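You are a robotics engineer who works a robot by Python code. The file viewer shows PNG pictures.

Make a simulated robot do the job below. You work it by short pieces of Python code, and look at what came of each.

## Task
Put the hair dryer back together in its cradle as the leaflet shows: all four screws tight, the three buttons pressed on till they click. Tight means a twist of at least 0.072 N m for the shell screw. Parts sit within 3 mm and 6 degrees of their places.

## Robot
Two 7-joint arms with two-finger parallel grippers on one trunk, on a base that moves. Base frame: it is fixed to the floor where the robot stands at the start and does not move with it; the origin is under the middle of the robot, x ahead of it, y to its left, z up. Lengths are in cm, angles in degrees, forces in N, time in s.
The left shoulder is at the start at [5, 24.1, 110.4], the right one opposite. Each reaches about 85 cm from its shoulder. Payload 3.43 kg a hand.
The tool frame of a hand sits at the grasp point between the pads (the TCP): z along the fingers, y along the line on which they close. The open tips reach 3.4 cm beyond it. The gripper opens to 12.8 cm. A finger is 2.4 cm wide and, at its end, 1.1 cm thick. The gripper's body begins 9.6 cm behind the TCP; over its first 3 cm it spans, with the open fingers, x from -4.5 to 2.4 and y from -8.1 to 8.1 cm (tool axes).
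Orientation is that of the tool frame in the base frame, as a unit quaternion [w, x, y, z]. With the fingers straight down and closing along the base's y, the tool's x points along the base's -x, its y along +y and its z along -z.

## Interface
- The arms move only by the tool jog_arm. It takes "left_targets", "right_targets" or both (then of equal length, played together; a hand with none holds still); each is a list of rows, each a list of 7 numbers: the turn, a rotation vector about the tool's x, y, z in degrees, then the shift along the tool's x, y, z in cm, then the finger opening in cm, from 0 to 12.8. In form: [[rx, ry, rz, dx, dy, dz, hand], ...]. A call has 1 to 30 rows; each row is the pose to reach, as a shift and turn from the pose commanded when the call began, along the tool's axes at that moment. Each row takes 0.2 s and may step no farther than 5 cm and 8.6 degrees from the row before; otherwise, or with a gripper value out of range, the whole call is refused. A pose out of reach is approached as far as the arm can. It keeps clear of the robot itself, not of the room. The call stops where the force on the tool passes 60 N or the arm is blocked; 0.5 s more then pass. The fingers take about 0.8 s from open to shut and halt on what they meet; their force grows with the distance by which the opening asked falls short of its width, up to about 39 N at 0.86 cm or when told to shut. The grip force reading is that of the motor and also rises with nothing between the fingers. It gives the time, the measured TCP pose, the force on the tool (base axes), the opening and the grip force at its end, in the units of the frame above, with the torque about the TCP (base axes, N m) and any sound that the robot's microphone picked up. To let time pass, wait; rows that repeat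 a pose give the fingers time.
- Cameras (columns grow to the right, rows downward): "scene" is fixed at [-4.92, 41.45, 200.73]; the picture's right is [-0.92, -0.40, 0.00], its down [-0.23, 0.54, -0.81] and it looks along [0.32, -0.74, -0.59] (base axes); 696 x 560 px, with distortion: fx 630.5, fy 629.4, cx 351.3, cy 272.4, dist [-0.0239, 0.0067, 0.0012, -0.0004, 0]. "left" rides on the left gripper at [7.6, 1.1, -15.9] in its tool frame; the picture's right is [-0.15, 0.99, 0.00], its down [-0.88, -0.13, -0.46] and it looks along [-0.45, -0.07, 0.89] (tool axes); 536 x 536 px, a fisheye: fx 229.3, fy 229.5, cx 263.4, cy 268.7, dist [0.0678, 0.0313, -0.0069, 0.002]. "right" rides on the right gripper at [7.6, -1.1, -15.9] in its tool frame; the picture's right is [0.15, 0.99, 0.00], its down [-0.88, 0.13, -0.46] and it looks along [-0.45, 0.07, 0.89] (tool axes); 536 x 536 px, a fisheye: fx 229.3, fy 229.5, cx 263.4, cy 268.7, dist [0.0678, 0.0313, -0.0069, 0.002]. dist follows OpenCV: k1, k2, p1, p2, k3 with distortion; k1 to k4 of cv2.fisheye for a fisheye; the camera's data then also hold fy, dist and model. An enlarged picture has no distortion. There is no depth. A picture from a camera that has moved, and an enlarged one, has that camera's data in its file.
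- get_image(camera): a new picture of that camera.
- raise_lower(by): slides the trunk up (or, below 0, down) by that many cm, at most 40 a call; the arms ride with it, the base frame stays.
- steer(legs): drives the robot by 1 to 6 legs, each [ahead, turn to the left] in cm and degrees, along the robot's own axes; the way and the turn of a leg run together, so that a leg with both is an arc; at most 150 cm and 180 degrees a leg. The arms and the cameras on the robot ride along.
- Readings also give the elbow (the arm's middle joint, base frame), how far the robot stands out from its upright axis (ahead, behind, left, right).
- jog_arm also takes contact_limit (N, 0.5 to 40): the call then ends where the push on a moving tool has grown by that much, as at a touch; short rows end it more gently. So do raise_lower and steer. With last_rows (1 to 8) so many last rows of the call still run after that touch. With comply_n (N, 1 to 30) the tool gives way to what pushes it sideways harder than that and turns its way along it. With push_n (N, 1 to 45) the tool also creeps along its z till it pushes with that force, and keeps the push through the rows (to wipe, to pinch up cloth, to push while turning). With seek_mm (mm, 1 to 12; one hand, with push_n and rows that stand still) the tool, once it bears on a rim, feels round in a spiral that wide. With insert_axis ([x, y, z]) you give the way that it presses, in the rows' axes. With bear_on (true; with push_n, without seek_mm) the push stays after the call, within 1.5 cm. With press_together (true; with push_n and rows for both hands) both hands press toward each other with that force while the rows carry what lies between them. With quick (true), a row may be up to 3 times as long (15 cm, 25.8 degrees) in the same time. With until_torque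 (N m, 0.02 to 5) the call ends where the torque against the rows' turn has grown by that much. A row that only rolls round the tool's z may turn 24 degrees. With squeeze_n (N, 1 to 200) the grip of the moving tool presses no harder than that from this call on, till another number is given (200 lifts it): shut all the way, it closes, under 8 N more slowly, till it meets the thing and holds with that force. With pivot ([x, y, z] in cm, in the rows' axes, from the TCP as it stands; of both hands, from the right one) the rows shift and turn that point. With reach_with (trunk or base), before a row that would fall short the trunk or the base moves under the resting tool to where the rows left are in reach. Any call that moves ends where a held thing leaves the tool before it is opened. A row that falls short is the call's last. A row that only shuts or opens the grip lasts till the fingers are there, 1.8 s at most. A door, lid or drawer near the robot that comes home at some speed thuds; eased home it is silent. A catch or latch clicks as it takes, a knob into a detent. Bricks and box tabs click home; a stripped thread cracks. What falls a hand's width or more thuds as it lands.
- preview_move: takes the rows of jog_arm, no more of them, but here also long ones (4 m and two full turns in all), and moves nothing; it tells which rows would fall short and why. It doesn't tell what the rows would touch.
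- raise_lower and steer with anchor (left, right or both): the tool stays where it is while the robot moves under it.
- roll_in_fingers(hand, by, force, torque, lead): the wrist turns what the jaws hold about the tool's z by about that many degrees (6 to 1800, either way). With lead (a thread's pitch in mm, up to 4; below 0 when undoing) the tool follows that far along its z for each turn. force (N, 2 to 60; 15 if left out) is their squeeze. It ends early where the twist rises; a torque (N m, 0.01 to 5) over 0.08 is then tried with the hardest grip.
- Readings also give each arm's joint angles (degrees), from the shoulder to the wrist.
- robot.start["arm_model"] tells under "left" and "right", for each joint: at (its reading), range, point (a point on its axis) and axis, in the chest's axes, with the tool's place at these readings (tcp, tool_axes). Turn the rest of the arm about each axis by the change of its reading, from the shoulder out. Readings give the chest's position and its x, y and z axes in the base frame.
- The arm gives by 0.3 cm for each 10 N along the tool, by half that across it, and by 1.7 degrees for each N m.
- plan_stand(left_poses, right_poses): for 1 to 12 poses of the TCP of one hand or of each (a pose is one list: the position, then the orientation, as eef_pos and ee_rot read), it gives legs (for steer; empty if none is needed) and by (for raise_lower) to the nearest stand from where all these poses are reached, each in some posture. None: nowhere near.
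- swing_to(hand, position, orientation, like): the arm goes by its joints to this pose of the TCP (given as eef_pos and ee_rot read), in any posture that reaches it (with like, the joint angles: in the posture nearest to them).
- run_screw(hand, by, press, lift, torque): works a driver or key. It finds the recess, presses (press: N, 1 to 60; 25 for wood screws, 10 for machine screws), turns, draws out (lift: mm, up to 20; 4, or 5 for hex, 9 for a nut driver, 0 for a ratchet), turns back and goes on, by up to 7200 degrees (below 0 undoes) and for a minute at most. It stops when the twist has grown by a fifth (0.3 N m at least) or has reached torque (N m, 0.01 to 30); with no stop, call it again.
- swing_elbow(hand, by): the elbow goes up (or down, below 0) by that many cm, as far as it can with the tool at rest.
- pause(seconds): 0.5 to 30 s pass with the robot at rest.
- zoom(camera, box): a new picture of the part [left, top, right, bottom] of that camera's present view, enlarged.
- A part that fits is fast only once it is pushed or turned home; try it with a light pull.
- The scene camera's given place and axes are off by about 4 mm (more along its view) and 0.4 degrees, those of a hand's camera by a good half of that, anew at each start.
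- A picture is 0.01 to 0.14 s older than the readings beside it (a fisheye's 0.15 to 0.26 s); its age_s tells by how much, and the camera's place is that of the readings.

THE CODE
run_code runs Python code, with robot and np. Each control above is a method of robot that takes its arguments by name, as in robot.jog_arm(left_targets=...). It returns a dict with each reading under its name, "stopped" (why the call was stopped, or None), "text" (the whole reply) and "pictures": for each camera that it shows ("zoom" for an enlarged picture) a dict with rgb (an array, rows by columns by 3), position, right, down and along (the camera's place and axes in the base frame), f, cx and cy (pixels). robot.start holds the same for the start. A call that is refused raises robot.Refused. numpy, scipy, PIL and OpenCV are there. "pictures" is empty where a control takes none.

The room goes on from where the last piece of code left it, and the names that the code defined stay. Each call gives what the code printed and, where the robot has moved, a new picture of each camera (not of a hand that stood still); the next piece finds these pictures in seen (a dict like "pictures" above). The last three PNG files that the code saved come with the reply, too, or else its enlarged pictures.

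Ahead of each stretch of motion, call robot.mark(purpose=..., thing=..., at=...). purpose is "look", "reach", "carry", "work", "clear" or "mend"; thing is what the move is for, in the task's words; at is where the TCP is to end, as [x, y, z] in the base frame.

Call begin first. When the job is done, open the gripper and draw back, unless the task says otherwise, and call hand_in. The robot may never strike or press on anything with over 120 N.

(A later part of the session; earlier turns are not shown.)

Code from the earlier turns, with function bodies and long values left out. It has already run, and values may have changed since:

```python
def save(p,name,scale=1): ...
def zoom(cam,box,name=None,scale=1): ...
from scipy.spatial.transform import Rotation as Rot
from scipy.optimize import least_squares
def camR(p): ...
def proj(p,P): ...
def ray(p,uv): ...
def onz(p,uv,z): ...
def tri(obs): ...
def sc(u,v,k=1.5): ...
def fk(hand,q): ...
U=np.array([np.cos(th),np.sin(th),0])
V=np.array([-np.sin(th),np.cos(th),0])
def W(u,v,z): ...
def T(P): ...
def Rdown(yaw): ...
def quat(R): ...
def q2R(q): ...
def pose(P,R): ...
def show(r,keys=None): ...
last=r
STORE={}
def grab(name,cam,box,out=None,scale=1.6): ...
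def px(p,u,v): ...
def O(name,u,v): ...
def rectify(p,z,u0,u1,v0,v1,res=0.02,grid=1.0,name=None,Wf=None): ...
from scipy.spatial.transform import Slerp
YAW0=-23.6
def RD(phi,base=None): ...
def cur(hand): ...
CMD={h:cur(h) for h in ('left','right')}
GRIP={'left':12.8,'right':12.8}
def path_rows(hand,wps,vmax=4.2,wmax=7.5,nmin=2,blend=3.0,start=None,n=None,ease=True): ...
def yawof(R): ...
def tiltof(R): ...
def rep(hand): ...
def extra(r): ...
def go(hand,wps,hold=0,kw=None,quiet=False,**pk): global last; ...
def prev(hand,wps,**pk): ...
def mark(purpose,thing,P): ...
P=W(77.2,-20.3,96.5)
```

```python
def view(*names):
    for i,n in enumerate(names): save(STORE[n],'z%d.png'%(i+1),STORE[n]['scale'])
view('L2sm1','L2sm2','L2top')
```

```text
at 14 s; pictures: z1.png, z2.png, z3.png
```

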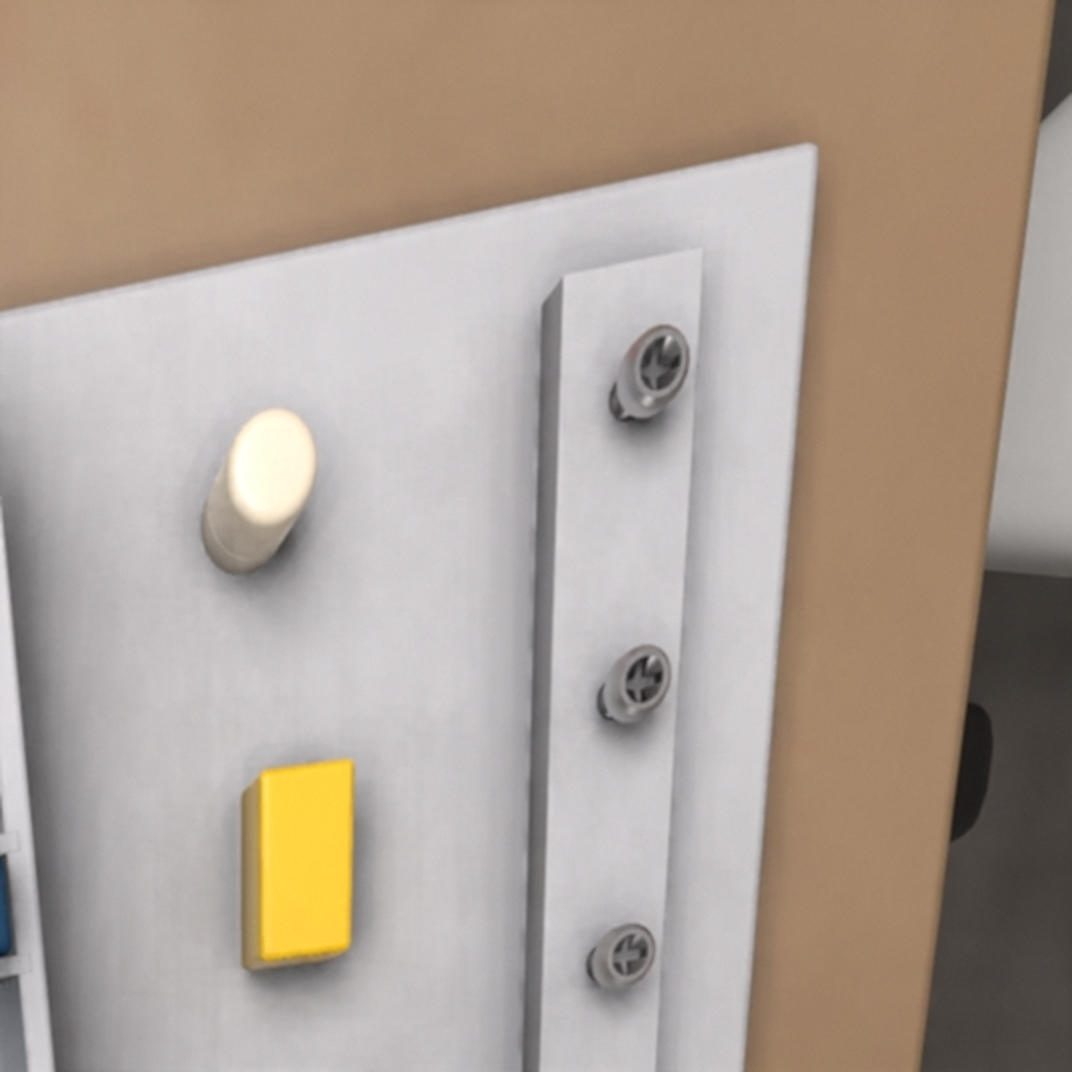

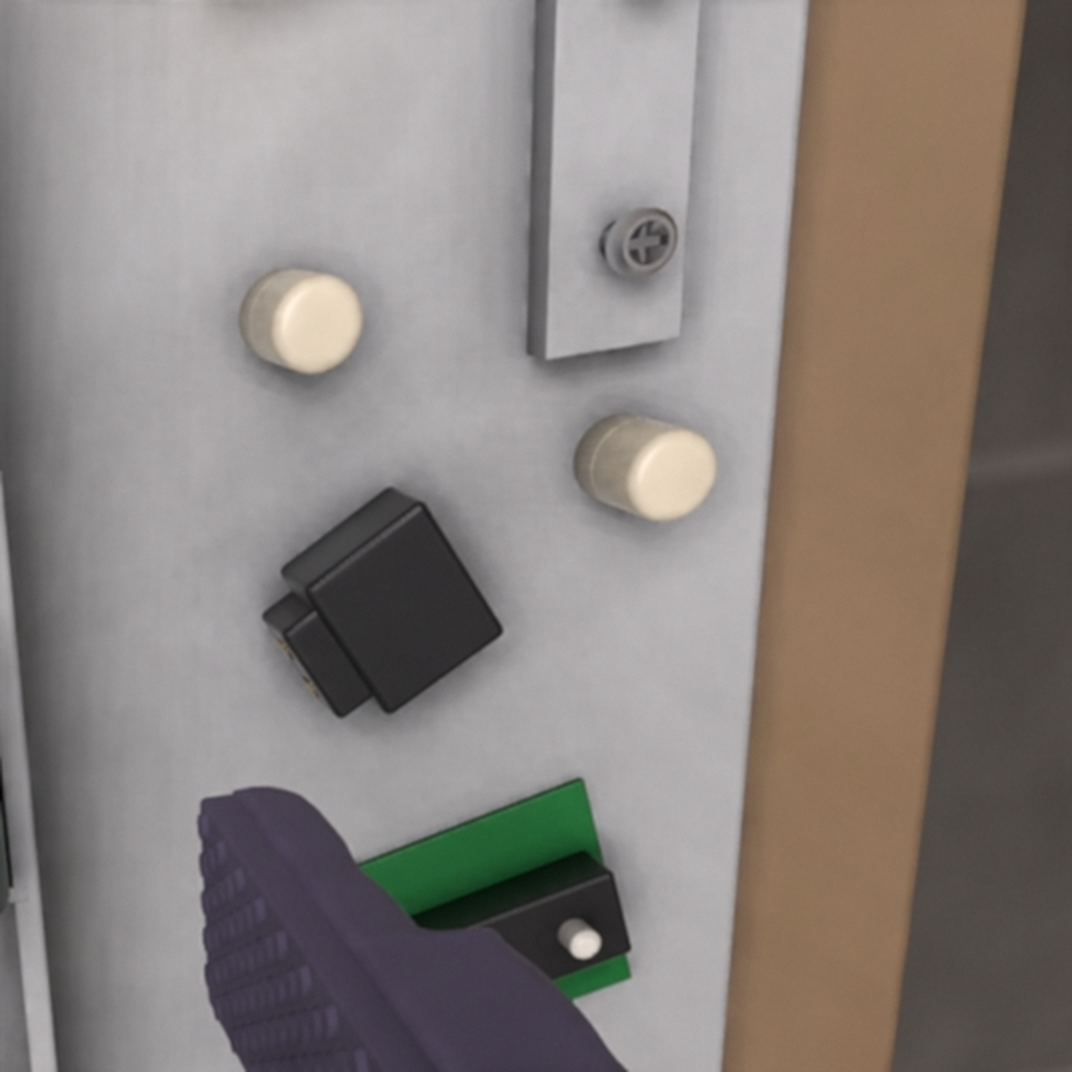

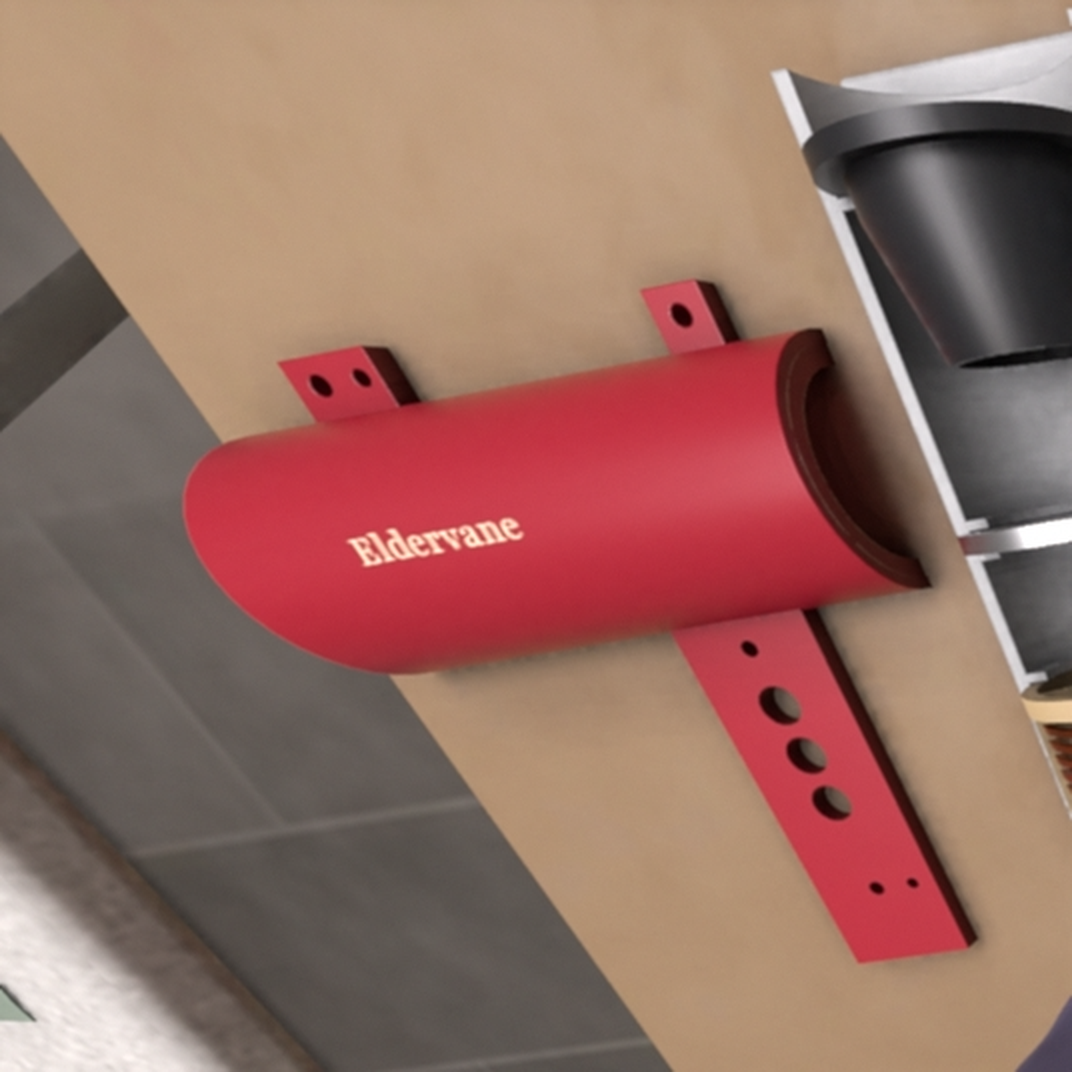

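```python
view('L1sm1','L1sm2','L2heat')
```

```text
at 14 s; pictures: z1.png, z2.png, z3.png
```

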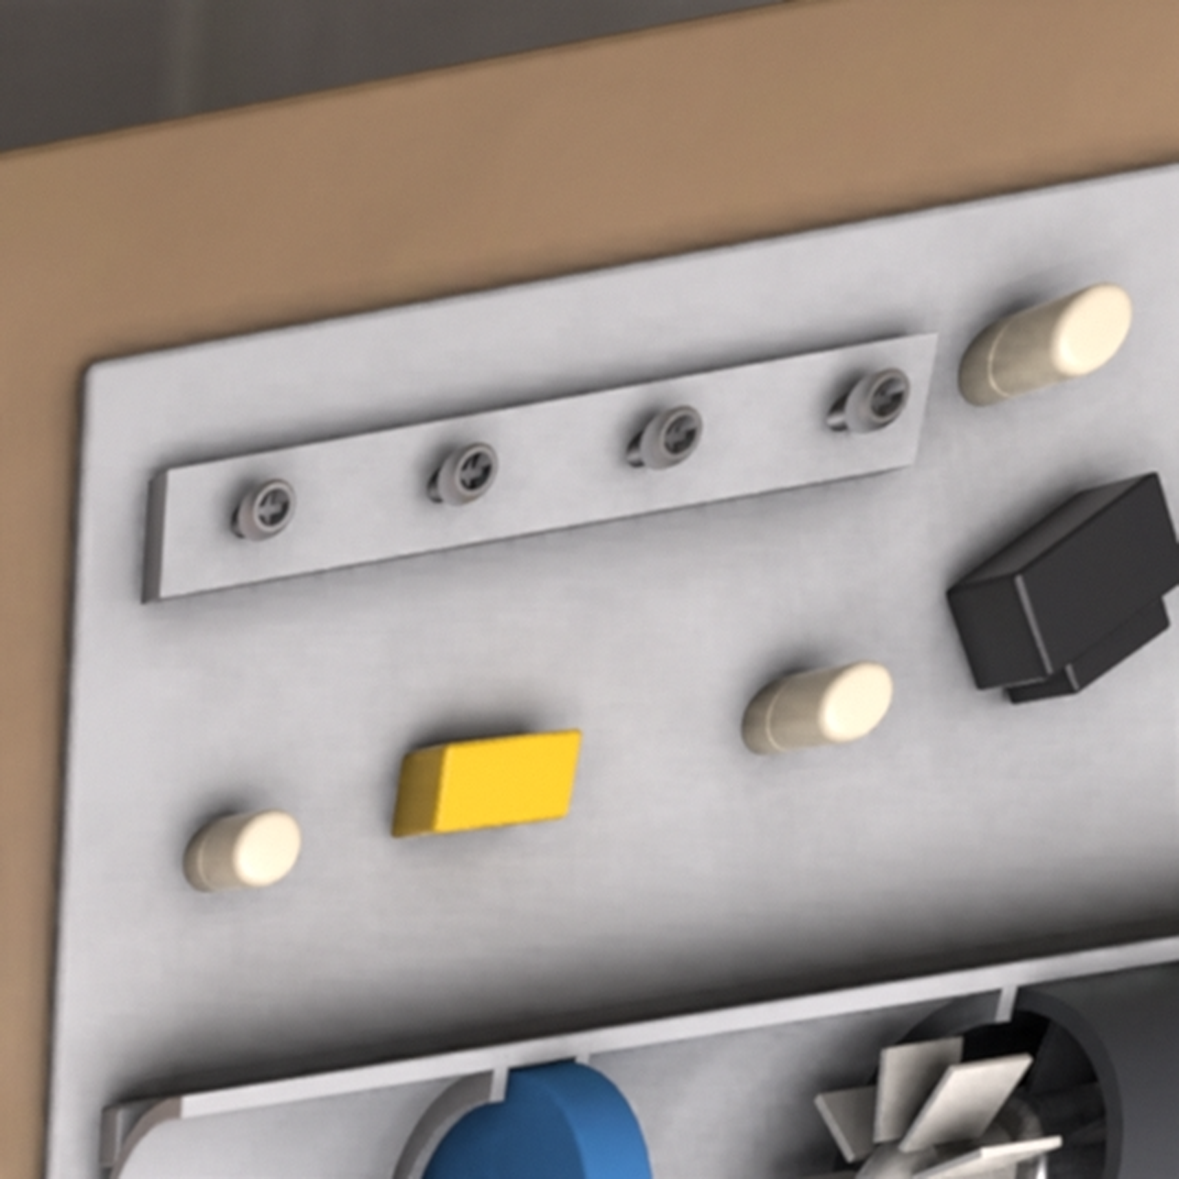

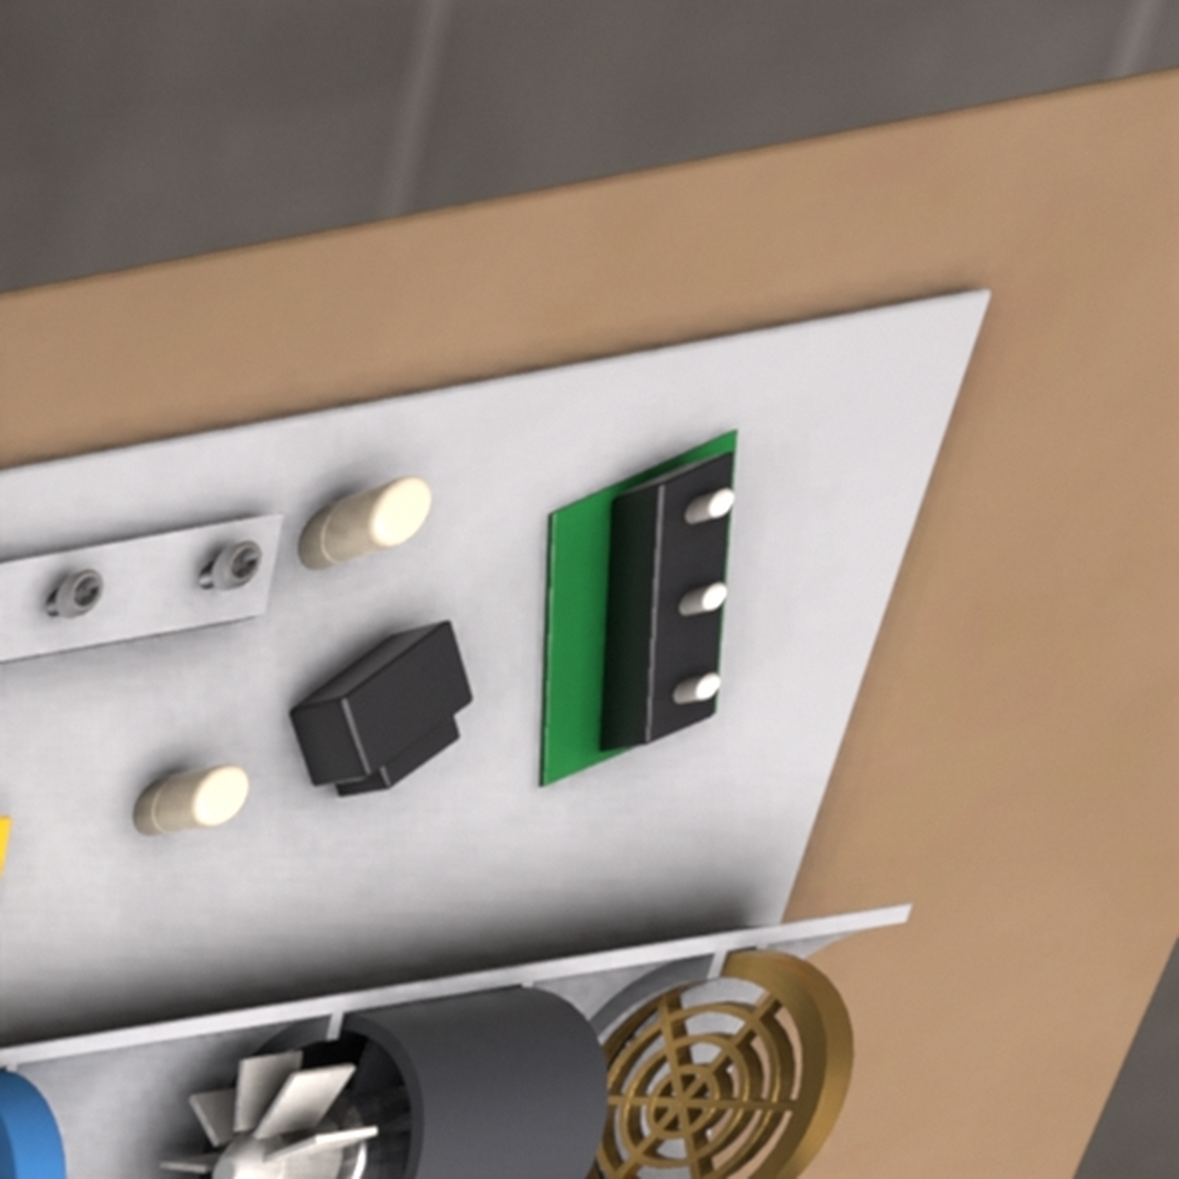

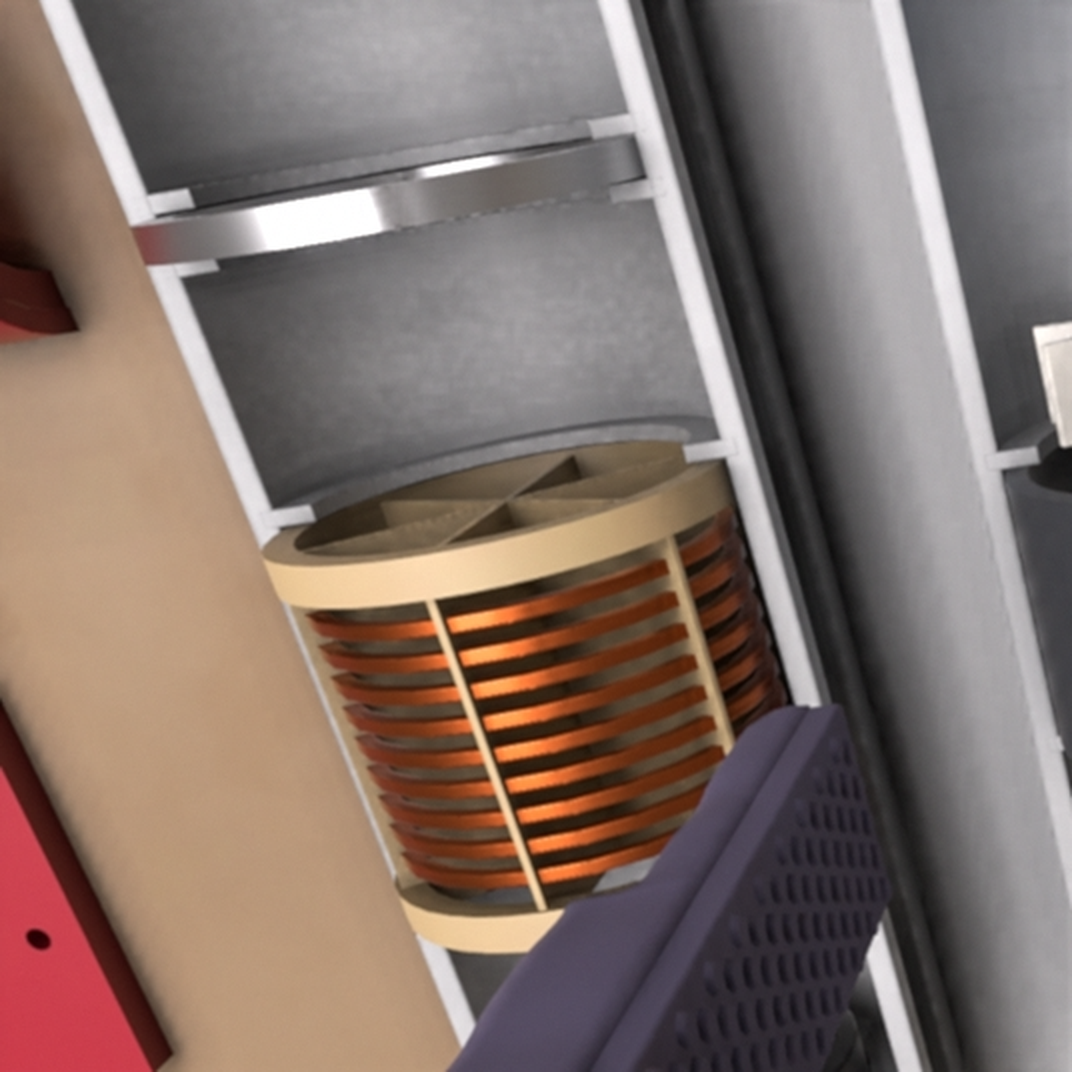

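```python
STORE['S2cr']['scale']=1.7;STORE['S2leaf9']['scale']=1.5;STORE['S1tray']['scale']=1.7;view('S2cr','S2leaf9','S1tray')
```

```text
at 14 s; pictures: z1.png, z2.png, z3.png
```

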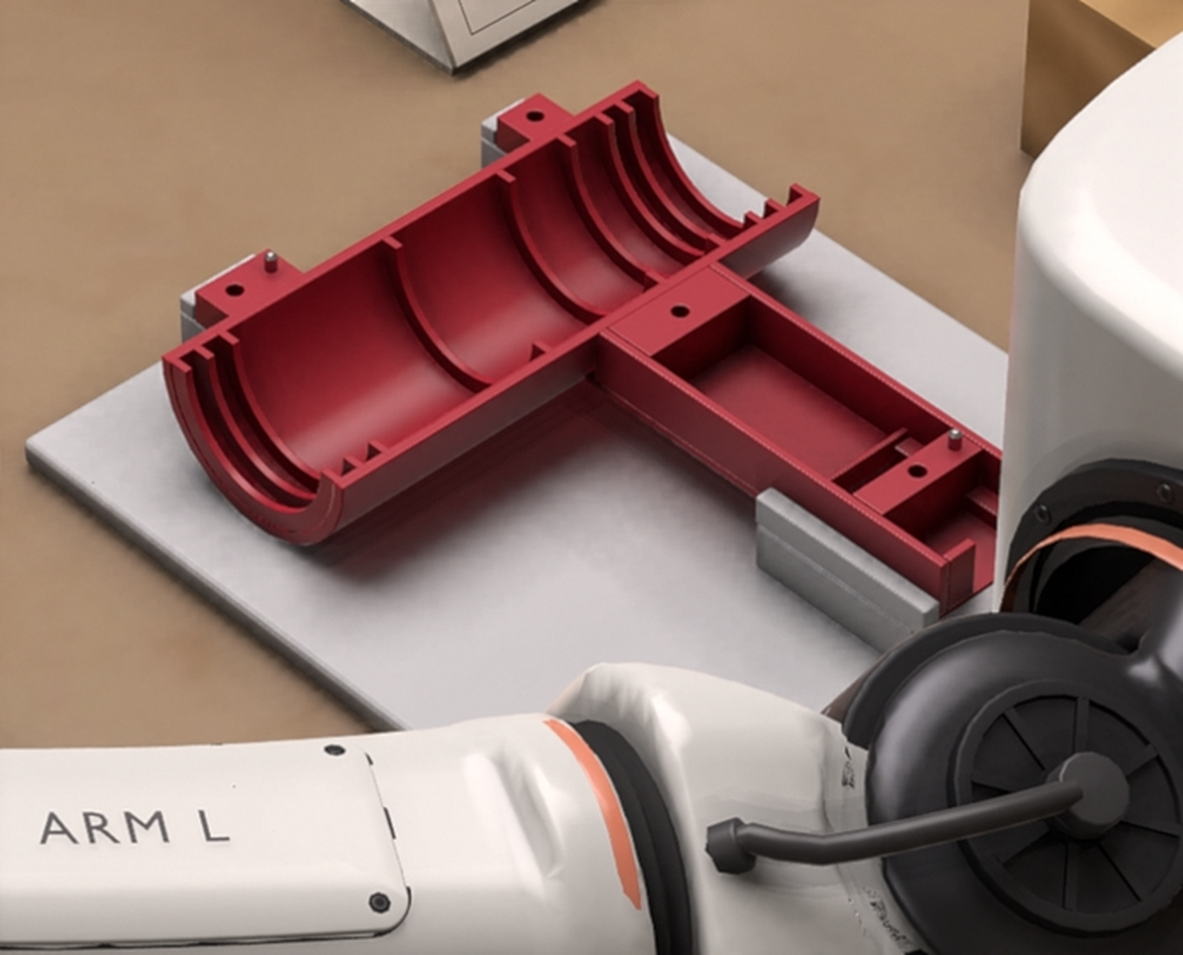

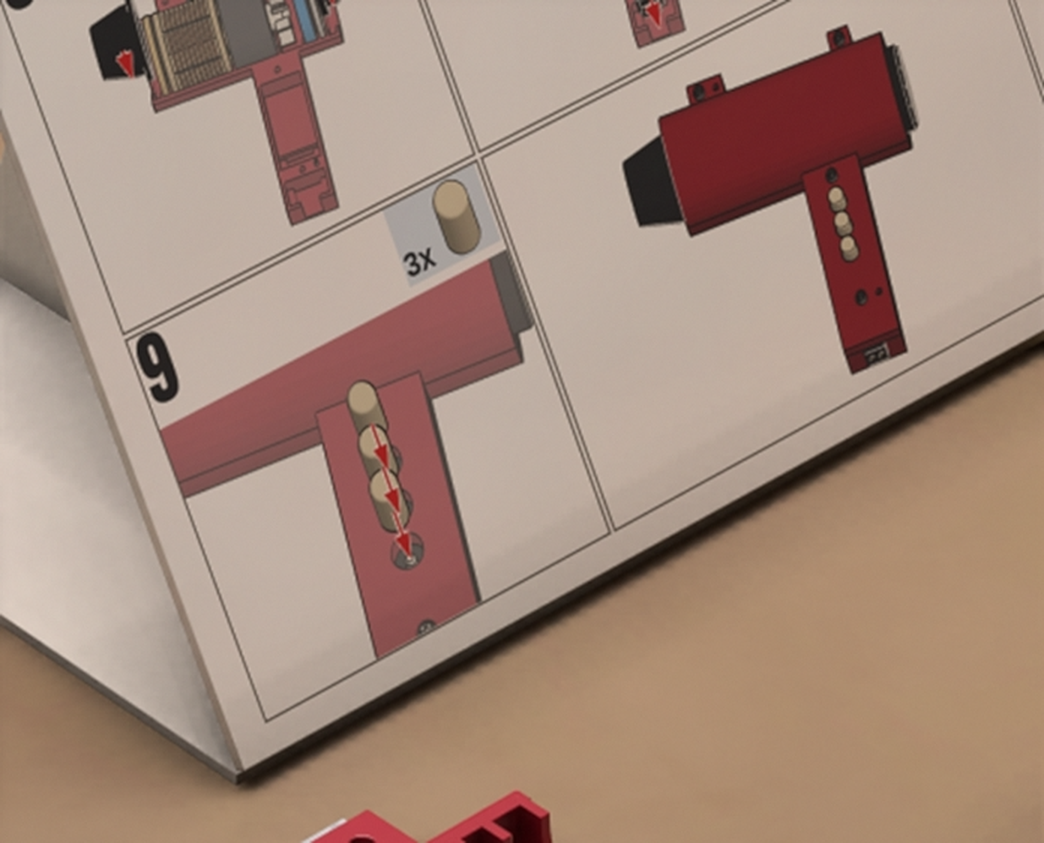

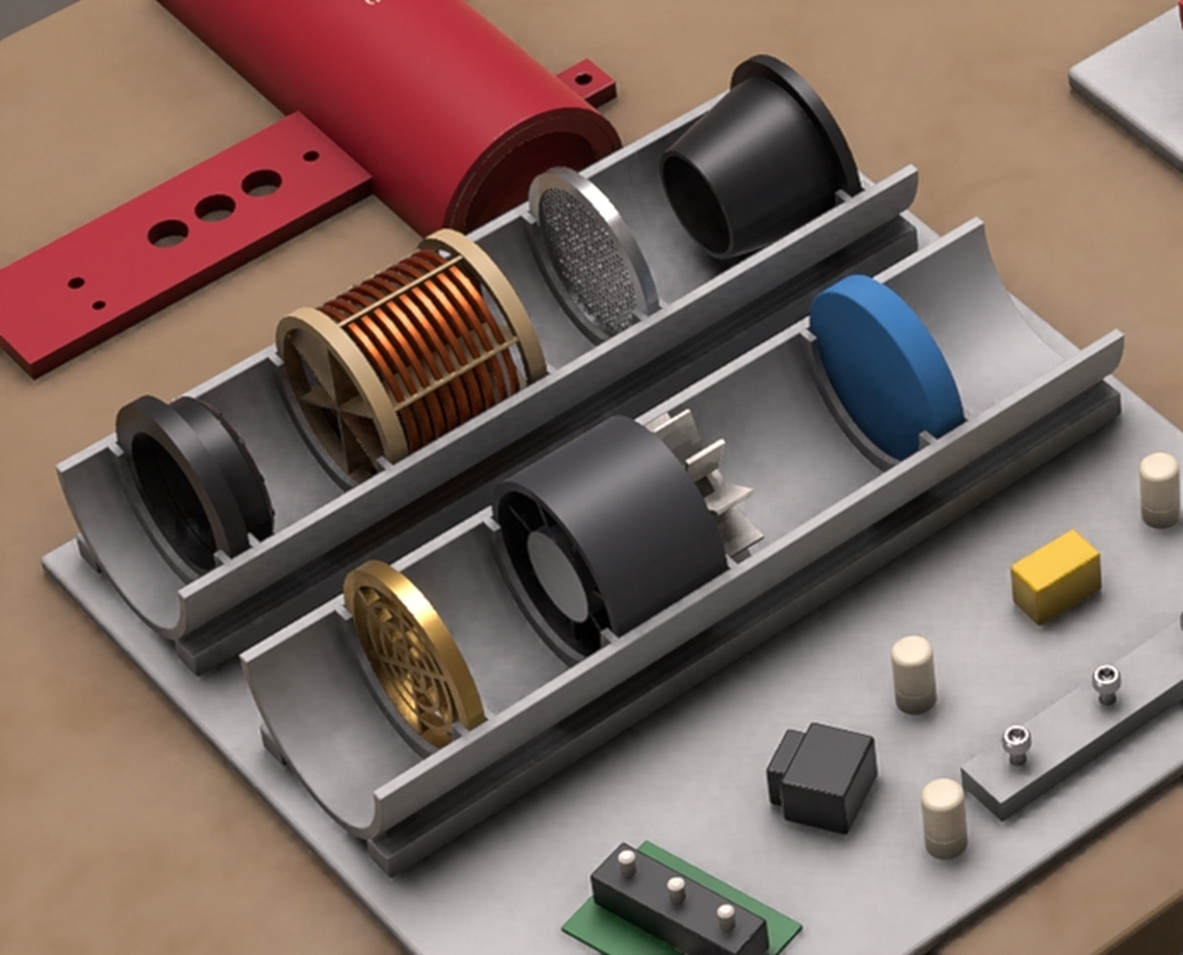

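```python
OBS={
'H1':[('L1han',510,390),('R1cr',449,370),('R0cr',392,347),('S2cr',917,471)],
'H2':[('L1han',624,1070),('R1cr',302,652),('R0cr',374,481),('S2cr',680,311)],
'H3':[('L1bar',301,1030),('R0cr',306,572),('S2cr',535,116)],
'H4':[('L1bar',936,940),('R1cr',420,917),('R0cr',497,652),('S2cr',234,290)],
'sA':[('L2sm1',662,363),('L1sm1',272,506)],
'sB':[('L2sm1',647,678),('L1sm1',477,469),('S0sm',971,293)],
'sC':[('L2sm1',631,952),('L1sm1',681,432),('S0sm',854,370),('R0sm',274,328)],
'sD':[('L2sm2',650,238),('L1sm1',887,394),('S0sm',735,451),('R0sm',328,356)],
'b1':[('L2sm1',275,462),('L1sm1',269,845),('S0sm',924,92),('L0tray',205,289)],
'b2':[('L2sm2',322,322),('L1sm1',858,700),('S0sm',595,338),('R0sm',298,416),('L0tray',356,313)],
'b3':[('L2sm2',676,473),('L1sm1',1095,327),('S0sm',636,528),('R0sm',378,378),('L0tray',390,262)],
'barFR':[('L2sm1',701,249),('L1sm1',167,468)],
'barBR':[('L2sm1',564,276),('L1sm1',160,598)],
'barFL':[('L2sm2',680,337),('L1sm1',938,333),('S0sm',716,541)],
'barBL':[('L2sm2',546,359),('L1sm1',913,464),('S0sm',660,494)],
't1FR':[('L2blue',761,108),('L1sm1',181,1097)],
't1BR':[('L2blue',182,230),('L1tray',101,821),('S1tray',975,218),('R1cr',895,865)],
't1FL':[('L2motor',863,1025),('L1sm2',912,904),('S1tray',379,799)],
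't2FR':[('L2noz',673,182),('L1tray',93,885),('S1tray',917,170)],
'tH3':[('L2noz',87,632),('S0top',1000,392)],
'tH4':[('L2top',320,385),('S0top',738,174)],
'tP4':[('L2top',361,377),('S0top',768,198)],
'tH2':[('L2top',749,649),('S0top',615,501)],
'tH1':[('L2top',877,888),('S0top',283,681)],
'tP1':[('L2top',912,883),('S0top',316,712)],
'pcbFR':[('L2sm2',581,779),('L1sm2',551,514),('S0sm',449,706)],
'stem1':[('L2sm2',586,944),('L1sm2',721,501),('S0sm',347,686)],
'trayA':[('L1sm2',990,290),('R0sm',590,432),('L0tray',598,267)],
}
CAL={c:np.zeros(6) for c in ('left','right','scene')}
DPOSE={}
def stopid(p): return (p['cam'],)+tuple(np.round(p['position'],2))
def fix(p,cal=None,dpose=None):
    cal=cal or CAL; dpose=DPOSE if dpose is None else dpose
    c=cal[p['cam']]; R=camR(p); q=dict(p)
    q['position']=p['position']+R.T@c[:3]
    R2=Rot.from_rotvec(np.radians(c[3:])).as_matrix()@R
    d=dpose.get(stopid(p))
    if d is not None:
        q['position']=q['position']+d[:3]; R2=R2@Rot.from_rotvec(np.radians(d[3:])).as_matrix().T
    q['right'],q['down'],q['along']=R2; return q
def F(name): return fix(STORE[name])
def BA(sp=0.02,sr=0.02,sig=0.6,verbose=True):
    global CAL,DPOSE,PTS
    names=list(OBS); cams=['left','right','scene']
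    stops=sorted({stopid(STORE[o[0]]) for n in names for o in OBS[n] if STORE[o[0]]['cam']!='scene'})
    X0=np.array([tri([(F(o[0]),px(STORE[o[0]],*o[1:3])) for o in OBS[n]])[0] for n in names])
    bypic={}
    for i,n in enumerate(names):
        for o in OBS[n]: bypic.setdefault(o[0],[]).append((i,px(STORE[o[0]],*o[1:3])))
    def unpack(x):
        cal={c:x[6*i:6*i+6] for i,c in enumerate(cams)}
        dp={s:x[18+6*i:24+6*i] for i,s in enumerate(stops)}
        return cal,dp,x[18+6*len(stops):].reshape(-1,3)
    def res(x,det=False):
        cal,dp,X=unpack(x); out=[]; D={}
        for k,l in bypic.items():
            e=proj(fix(STORE[k],cal,dp),X[[i for i,_ in l]])-np.array([uv for _,uv in l]); out.append(e.ravel()/sig)
            if det: D[k]=[(names[i],tuple(np.round(ee,1))) for (i,_),ee in zip(l,e)]
        if det: return D
        for c in cams: out.append(cal[c]/(np.array([.4,.4,.8,.4,.4,.4]) if c=='scene' else np.array([.25,.25,.25,.25,.25,.25])))
        for s in stops: out.append(dp[s]/np.array([sp]*3+[sr]*3))
        return np.concatenate(out)
    x0=np.r_[np.concatenate([CAL[c] for c in cams]),np.zeros(6*len(stops)),X0.ravel()]
    sol=least_squares(res,x0,loss='soft_l1',f_scale=1.5)
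    CAL,DPOSE,X=unpack(sol.x); PTS=dict(zip(names,X))
    cov=np.linalg.inv(sol.jac.T@sol.jac); sd=np.sqrt(np.diag(cov))
    print('cost',sol.cost,'n',len(sol.fun),len(x0))
    for i,c in enumerate(cams): print(c,CAL[c],'+-',sd[6*i:6*i+6])
    if verbose:
        for s in stops: print(s[0],np.array(s[1:]),DPOSE[s])
        for k,v in res(sol.x,True).items(): print(k,' '.join('%s(%.1f,%.1f)'%(a,b[0],b[1]) for a,b in v))
        for n in names: print(n,T(PTS[n]))
BA(sp=0.005,sr=0.005,verbose=False)
BA(sp=0.05,sr=0.05)
```

```text
cost 44.85116439293482 n 218 132
left [ 0.043  0.231 -0.32   0.18   0.139  0.021] +- [0.064 0.132 0.221 0.096 0.058 0.034]
right [ 0.264 -0.063  0.382  0.242  0.001  0.15 ] +- [0.091 0.158 0.225 0.161 0.074 0.026]
scene [ 0.194  0.228 -0.494 -0.024  0.247 -0.178] +- [0.212 0.294 0.244 0.088 0.066 0.067]
cost 32.31832131693001 n 218 132
left [-0.045  0.217 -0.257  0.18   0.057 -0.037] +- [0.083 0.133 0.214 0.106 0.079 0.065]
right [ 0.14  -0.051  0.356  0.212 -0.091  0.145] +- [0.117 0.161 0.218 0.166 0.09  0.068]
scene [ 0.069  0.133 -0.343  0.028  0.214 -0.158] +- [0.23  0.292 0.284 0.095 0.08  0.081]
left [ 36.34  -2.06 130.63] [ 0.01  -0.033  0.027 -0.048 -0.015  0.005]
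left [ 39.75 -81.24 130.71] [ 0.007  0.026 -0.047 -0.005 -0.016  0.061]
left [ 58.49 -56.   112.28] [-0.004 -0.002  0.026 -0.008  0.053 -0.081]
right [  12.29 -112.34  128.02] [-0.008 -0.035 -0.012 -0.026  0.006 -0.001]
right [ 23.6  -41.78 128.2 ] [-0.004  0.044  0.002  0.028 -0.003  0.007]
L1han H1(0.1,-0.1) H2(0.1,-0.0)
R1cr H1(-0.2,-0.0) H2(-0.1,-0.1) H4(-0.3,0.4) t1BR(0.4,-0.3)
R0cr H1(0.1,-0.1) H2(-0.0,-0.2) H3(-0.2,-0.1) H4(0.2,0.3)
S2cr H1(-0.1,-0.2) H2(-0.0,-0.1) H3(-0.2,0.1) H4(0.4,-0.0)
L1bar H3(-0.0,-0.0) H4(0.2,-0.2)
L2sm1 sA(-0.2,-0.1) sB(-0.0,0.1) sC(0.5,0.3) b1(0.2,-0.1) barFR(0.8,0.2) barBR(-0.3,-0.1)
L1sm1 sA(0.1,-0.2) sB(-0.1,-0.2) sC(-0.1,0.5) sD(-0.4,0.7) b1(0.2,0.5) b2(0.0,-0.6) b3(-0.4,-0.0) barFR(-0.2,0.9) barBR(0.1,-0.4) barFL(0.1,-0.7) barBL(0.0,-0.2) t1FR(0.0,-0.4)
S0sm sB(-0.1,-0.1) sC(0.1,-0.1) sD(0.3,-0.2) b1(0.2,0.1) b2(0.4,0.1) b3(0.1,-0.1) barFL(-1.5,0.1) barBL(-0.5,0.1) pcbFR(-0.2,-0.0) stem1(0.3,0.1)
R0sm sC(-0.1,-0.2) sD(0.1,-0.1) b2(0.4,0.8) b3(0.2,-0.3) trayA(-0.1,0.1)
L2sm2 sD(0.7,0.6) b2(-0.6,-0.0) b3(0.0,0.6) barFL(-0.3,-0.8) barBL(0.0,-0.3) pcbFR(-0.1,-0.1) stem1(0.0,0.1)
L0tray b1(0.5,0.1) b2(-0.4,0.1) b3(-1.1,0.3) trayA(0.1,-0.0)
L2blue t1FR(-0.3,-0.0) t1BR(-0.1,0.1)
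L1tray t1BR(-0.4,0.6) t2FR(1.0,2.0)
S1tray t1BR(0.2,0.1) t1FL(0.4,0.2) t2FR(0.1,0.9)
L2motor t1FL(-0.3,0.1)
L1sm2 t1FL(0.2,-0.1) pcbFR(-0.0,-0.2) stem1(0.1,0.3) trayA(-0.0,-0.1)
L2noz t2FR(0.0,-0.2) tH3(0.0,-0.0)
S0top tH3(-0.1,-0.0) tH4(0.0,0.1) tP4(0.0,0.1) tH2(-0.1,-0.2) tH1(-0.0,-0.0) tP1(-0.2,-0.2)
L2top tH4(-0.1,0.0) tP4(-0.1,0.1) tH2(0.3,-0.2) tH1(0.1,-0.1) tP1(0.4,-0.3)
H1 [ 66.681 -62.052  85.087]
H2 [ 76.186 -62.056  85.109]
H3 [ 85.71  -65.253  85.099]
H4 [ 85.695 -53.234  85.117]
sA [ 63.945 -36.006  82.698]
sB [ 63.945 -32.389  82.777]
sC [ 63.958 -28.804  82.802]
sD [ 63.943 -25.221  82.79 ]
b1 [ 69.493 -35.67   83.05 ]
b2 [ 68.673 -24.857  83.046]
b3 [ 63.504 -21.978  83.064]
barFR [ 62.972 -37.476  81.521]
barBR [ 64.972 -37.473  81.599]
barFL [ 62.991 -23.724  81.671]
barBL [ 64.958 -23.695  81.646]
t1FR [ 73.596 -37.7    84.579]
t1BR [ 81.39  -37.658  84.67 ]
t1FL [73.591 -8.676 84.724]
t2FR [ 84.589 -37.663  84.67 ]
tH3 [ 99.909 -34.067  81.23 ]
tH4 [111.886 -34.026  81.27 ]
tP4 [110.437 -34.02   81.32 ]
tH2 [103.148 -24.592  81.192]
tH1 [103.134 -15.098  81.147]
tP1 [101.634 -15.121  81.152]
pcbFR [ 63.875 -16.729  80.908]
stem1 [ 64.435 -14.533  82.902]
trayA [61.029 -7.746 80.703]
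at 14 s; pictures: none, as the robot has not moved
```

```python
grab('L2fa','left',[170,225,245,300],'z1.png',2)
grab('L2fb','left',[295,215,370,290],'z2.png',2)
grab('L2fc','left',[130,215,400,345],'z3.png',2)
```

```text
at 14 s; pictures: z1.png, z2.png, z3.png
```

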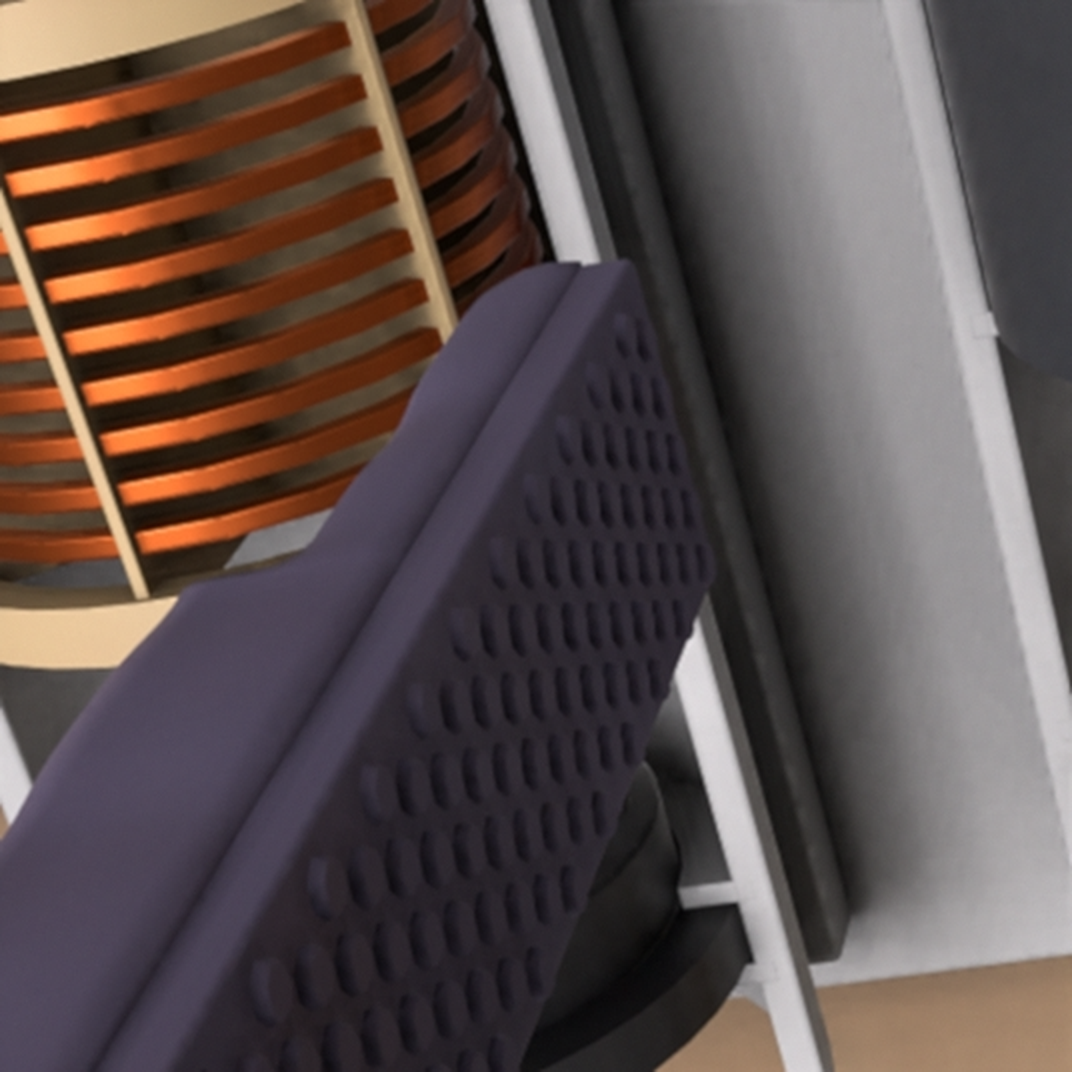

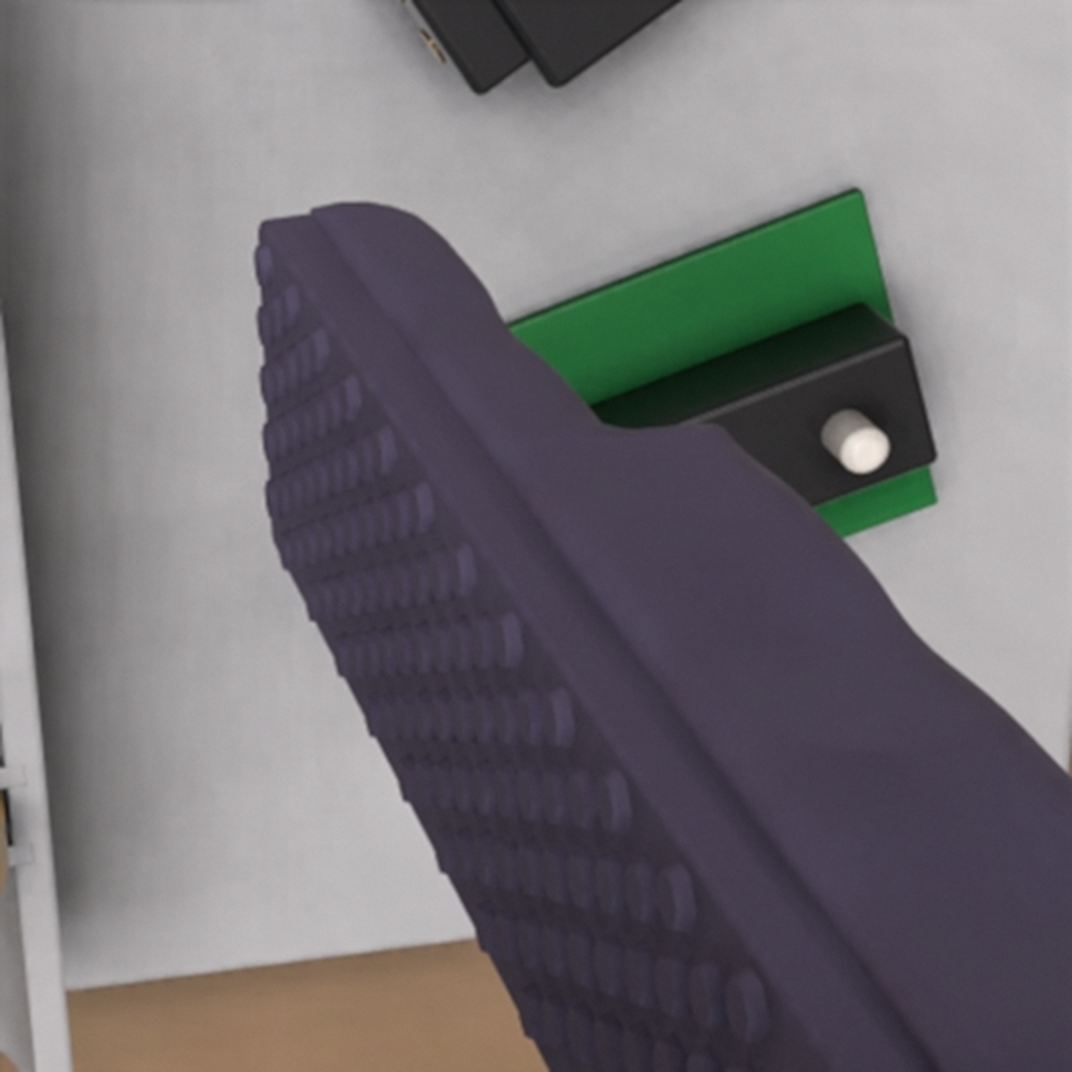

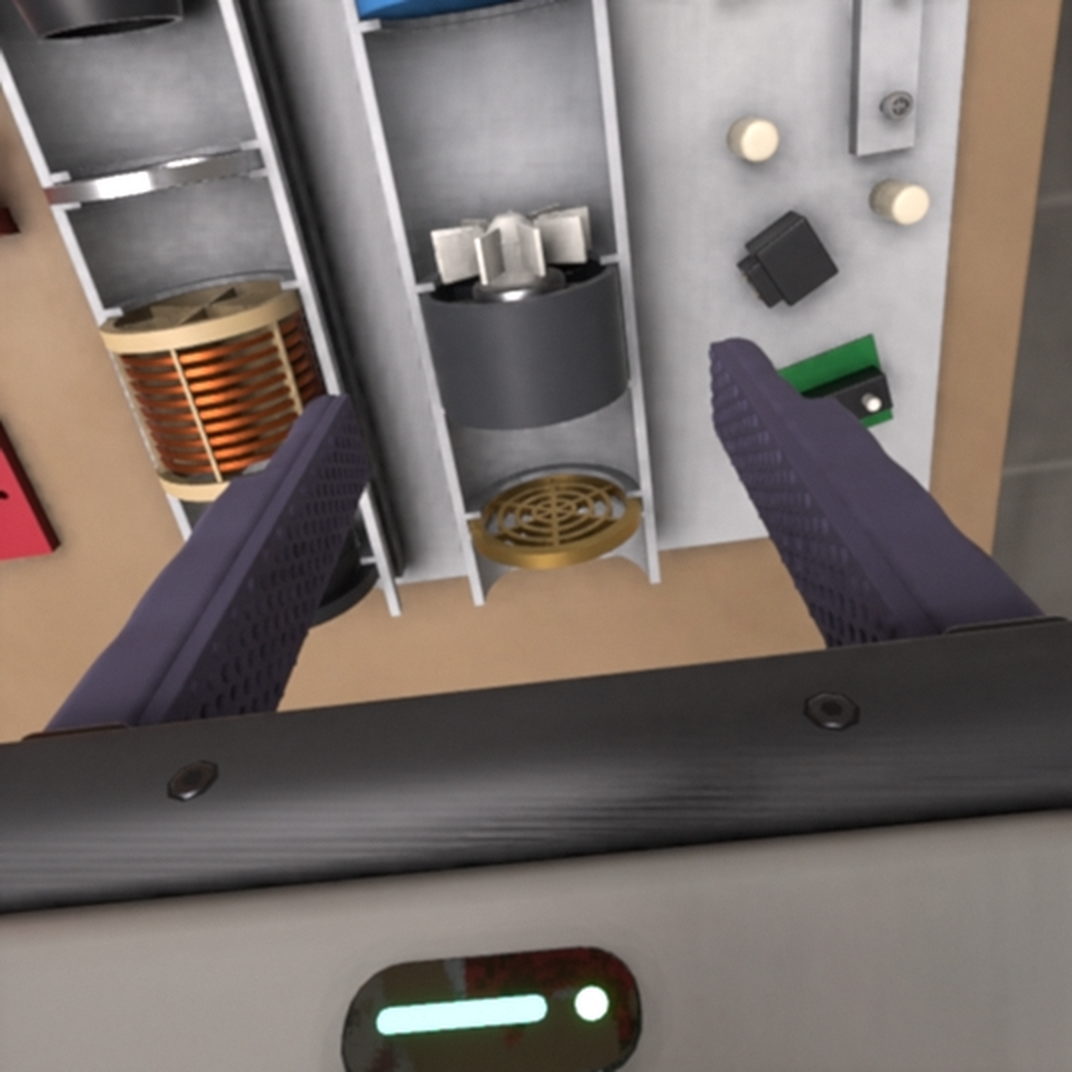

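```python
LEVEL=[['H1','H2','H3','H4'],['sA','sB','sC','sD'],['b1','b2','b3'],['barFR','barBR','barFL','barBL'],['t1FR','t1BR','t1FL','t2FR'],['tH3','tH4','tP4','tH2','tH1','tP1']]
def BA(sp=0.015,sr=0.015,sig=0.5,verbose=True):
    global CAL,DPOSE,PTS
    names=list(OBS); cams=['left','right','scene']; idx={n:i for i,n in enumerate(names)}
    stops=sorted({stopid(STORE[o[0]]) for n in names for o in OBS[n] if STORE[o[0]]['cam']!='scene'})
    X0=np.array([tri([(F(o[0]),px(STORE[o[0]],*o[1:3])) for o in OBS[n]])[0] for n in names])
    bypic={}
    for i,n in enumerate(names):
        for o in OBS[n]: bypic.setdefault(o[0],[]).append((i,px(STORE[o[0]],*o[1:3])))
    def unpack(x):
        cal={c:x[6*i:6*i+6] for i,c in enumerate(cams)}
        dp={s:x[18+6*i:24+6*i] for i,s in enumerate(stops)}
        return cal,dp,x[18+6*len(stops):].reshape(-1,3)
    def res(x,det=False):
        cal,dp,X=unpack(x); out=[]; D={}
        for k,l in bypic.items():
            e=proj(fix(STORE[k],cal,dp),X[[i for i,_ in l]])-np.array([uv for _,uv in l]); out.append(e.ravel()/sig)
            if det: D[k]=[(names[i],tuple(np.round(ee,1))) for (i,_),ee in zip(l,e)]
        if det: return D
        for c in cams: out.append(cal[c]/(np.array([.4,.4,.8,.4,.4,.4]) if c=='scene' else np.array([.2,.2,.2,.2,.2,.2])))
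        for s in stops: out.append(dp[s]/np.array([sp]*3+[sr]*3))
        for g in LEVEL:
            z=X[[idx[n] for n in g if n in idx],2]; out.append((z-z.mean())/0.01)
        return np.concatenate(out)
    x0=np.r_[np.concatenate([CAL[c] for c in cams]),np.zeros(6*len(stops)),X0.ravel()]
    sol=least_squares(res,x0,loss='soft_l1',f_scale=1.5)
    CAL,DPOSE,X=unpack(sol.x); PTS=dict(zip(names,X))
    cov=np.linalg.inv(sol.jac.T@sol.jac); sd=np.sqrt(np.diag(cov))
    print('cost',sol.cost,'n',len(sol.fun),len(x0))
    for i,c in enumerate(cams): print(c,CAL[c],'+-',sd[6*i:6*i+6])
    if verbose:
        for s in stops: print(s[0],np.array(s[1:]),DPOSE[s])
        if verbose>1:
            for k,v in res(sol.x,True).items(): print(k,' '.join('%s(%.1f,%.1f)'%(a,b[0],b[1]) for a,b in v))
        for n in names: print(n,T(PTS[n]))
BA()
def mountR(sign):
    # camera axes in the tool frame: tilt about y, then turn about z
    a=np.radians(27.15); b=np.radians(8.43)*sign
    M=np.array([[0,1,0],[-np.cos(a),0,-np.sin(a)],[-np.sin(a),0,np.cos(a)]])
    return M@Rot.from_euler('z',b).as_matrix().T
MOUNT={'left':(np.array([7.6,1.13,-15.86]),mountR(1)),'right':(np.array([7.6,-1.13,-15.86]),mountR(-1))}
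print(MOUNT['left'][1],MOUNT['right'][1])
def tool_of(p):
    c,M=MOUNT[p['cam']]; R=camR(p).T@M; return p['position']-R@c,R
def toolcam(p):
    """calibrated camera expressed in the tool frame"""
    P,R=tool_of(p); q=fix(p,dpose={}); q['position']=R.T@(q['position']-P)
    for k in ('right','down','along'): q[k]=R.T@q[k]
    return q
for k in ['L0tray','L1cr','L2motor','R0cr','R1cr']:
    P,R=tool_of(STORE[k]); print(k,T(P),yawof(R),tiltof(R))
for k,uv in [('L2fa',(632,260)),('L2fa',(713,578)),('L2fb',(263,220)),('L2fb',(272,535)),('L0tray',(720,257)),('L0tray',(741,322))]:
    print(k,onz(toolcam(STORE[k]),px(STORE[k],*uv),3.4))
for k,uv in [('R0sm',(238,191)),('R1drv',(933,288)),('R1drv',(863,503))]:
    print(k,onz(toolcam(STORE[k]),px(STORE[k],*uv),3.4))
```

```text
cost 68.36499279275733 n 243 132
left [ 0.094  0.233 -0.274  0.109  0.186  0.029] +- [0.051 0.112 0.195 0.077 0.047 0.035]
right [ 0.257 -0.054  0.408  0.169 -0.023  0.15 ] +- [0.074 0.122 0.195 0.108 0.058 0.03 ]
scene [ 0.401  0.233 -0.532 -0.007  0.308 -0.189] +- [0.176 0.242 0.216 0.062 0.056 0.055]
left [ 36.34  -2.06 130.63] [ 0.003 -0.005  0.004 -0.007 -0.003  0.001]
left [ 39.75 -81.24 130.71] [ 0.001  0.005 -0.016 -0.007 -0.002  0.031]
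left [ 58.49 -56.   112.28] [-0.001 -0.001  0.011 -0.002  0.015 -0.042]
right [  12.29 -112.34  128.02] [-0.001 -0.008 -0.002 -0.006  0.001 -0.003]
right [ 23.6  -41.78 128.2 ] [-0.002  0.009  0.001  0.005  0.001  0.004]
H1 [ 66.625 -62.048  85.129]
H2 [ 76.134 -62.056  85.132]
H3 [ 85.662 -65.256  85.131]
H4 [ 85.647 -53.239  85.132]
sA [ 63.927 -36.002  82.762]
sB [ 63.898 -32.398  82.766]
sC [ 63.909 -28.814  82.771]
sD [ 63.895 -25.232  82.767]
b1 [ 69.447 -35.682  83.039]
b2 [ 68.626 -24.869  83.035]
b3 [ 63.458 -21.991  83.037]
barFR [ 62.983 -37.469  81.613]
barBR [ 64.937 -37.478  81.618]
barFL [ 62.941 -23.729  81.625]
barBL [ 64.911 -23.707  81.619]
t1FR [ 73.554 -37.693  84.646]
t1BR [ 81.354 -37.677  84.652]
t1FL [73.557 -8.671 84.653]
t2FR [ 84.565 -37.682  84.651]
tH3 [ 99.965 -34.086  81.19 ]
tH4 [112.045 -34.065  81.191]
tP4 [110.636 -34.078  81.191]
tH2 [103.173 -24.578  81.19 ]
tH1 [103.112 -15.06   81.189]
tP1 [101.613 -15.085  81.19 ]
pcbFR [ 63.828 -16.742  80.869]
stem1 [ 64.387 -14.547  82.862]
trayA [60.993 -7.747 80.64 ]
[[-0.147  0.989  0.   ]
 [-0.88  -0.13  -0.456]
 [-0.451 -0.067  0.89 ]] [[ 0.147  0.989  0.   ]
 [-0.88   0.13  -0.456]
 [-0.451  0.067  0.89 ]]
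L0tray [ 41.549  14.674 114.774] 23.61669399569108 [0.028 0.012]
L1cr [ 76.537 -59.659 114.844] -0.07488798312137135 [-0.042  0.044]
L2motor [ 77.202 -20.369  96.391] 89.97044113799436 [ 0.181 -0.246]
R0cr [ 44.872 -24.776 112.339] 23.49333565067502 [ 0.001 -0.018]
R1cr [ 63.824 -96.915 112.152] -0.1506658732155728 [-0.058 -0.004]
L2fa [ 0.953 -4.536  3.4  ]
L2fa [-1.478 -4.563  3.4  ]
L2fb [0.954 4.802 3.4  ]
L2fb [-1.378  4.763  3.4  ]
L0tray [ 0.925 -6.478  3.4  ]
L0tray [-1.32  -6.456  3.4  ]
R0sm [ 1.102 -6.134  3.4  ]
R1drv [1.083 6.911 3.4  ]
R1drv [-1.24   6.911  3.4  ]
at 14 s; pictures: none, as the robot has not moved
```

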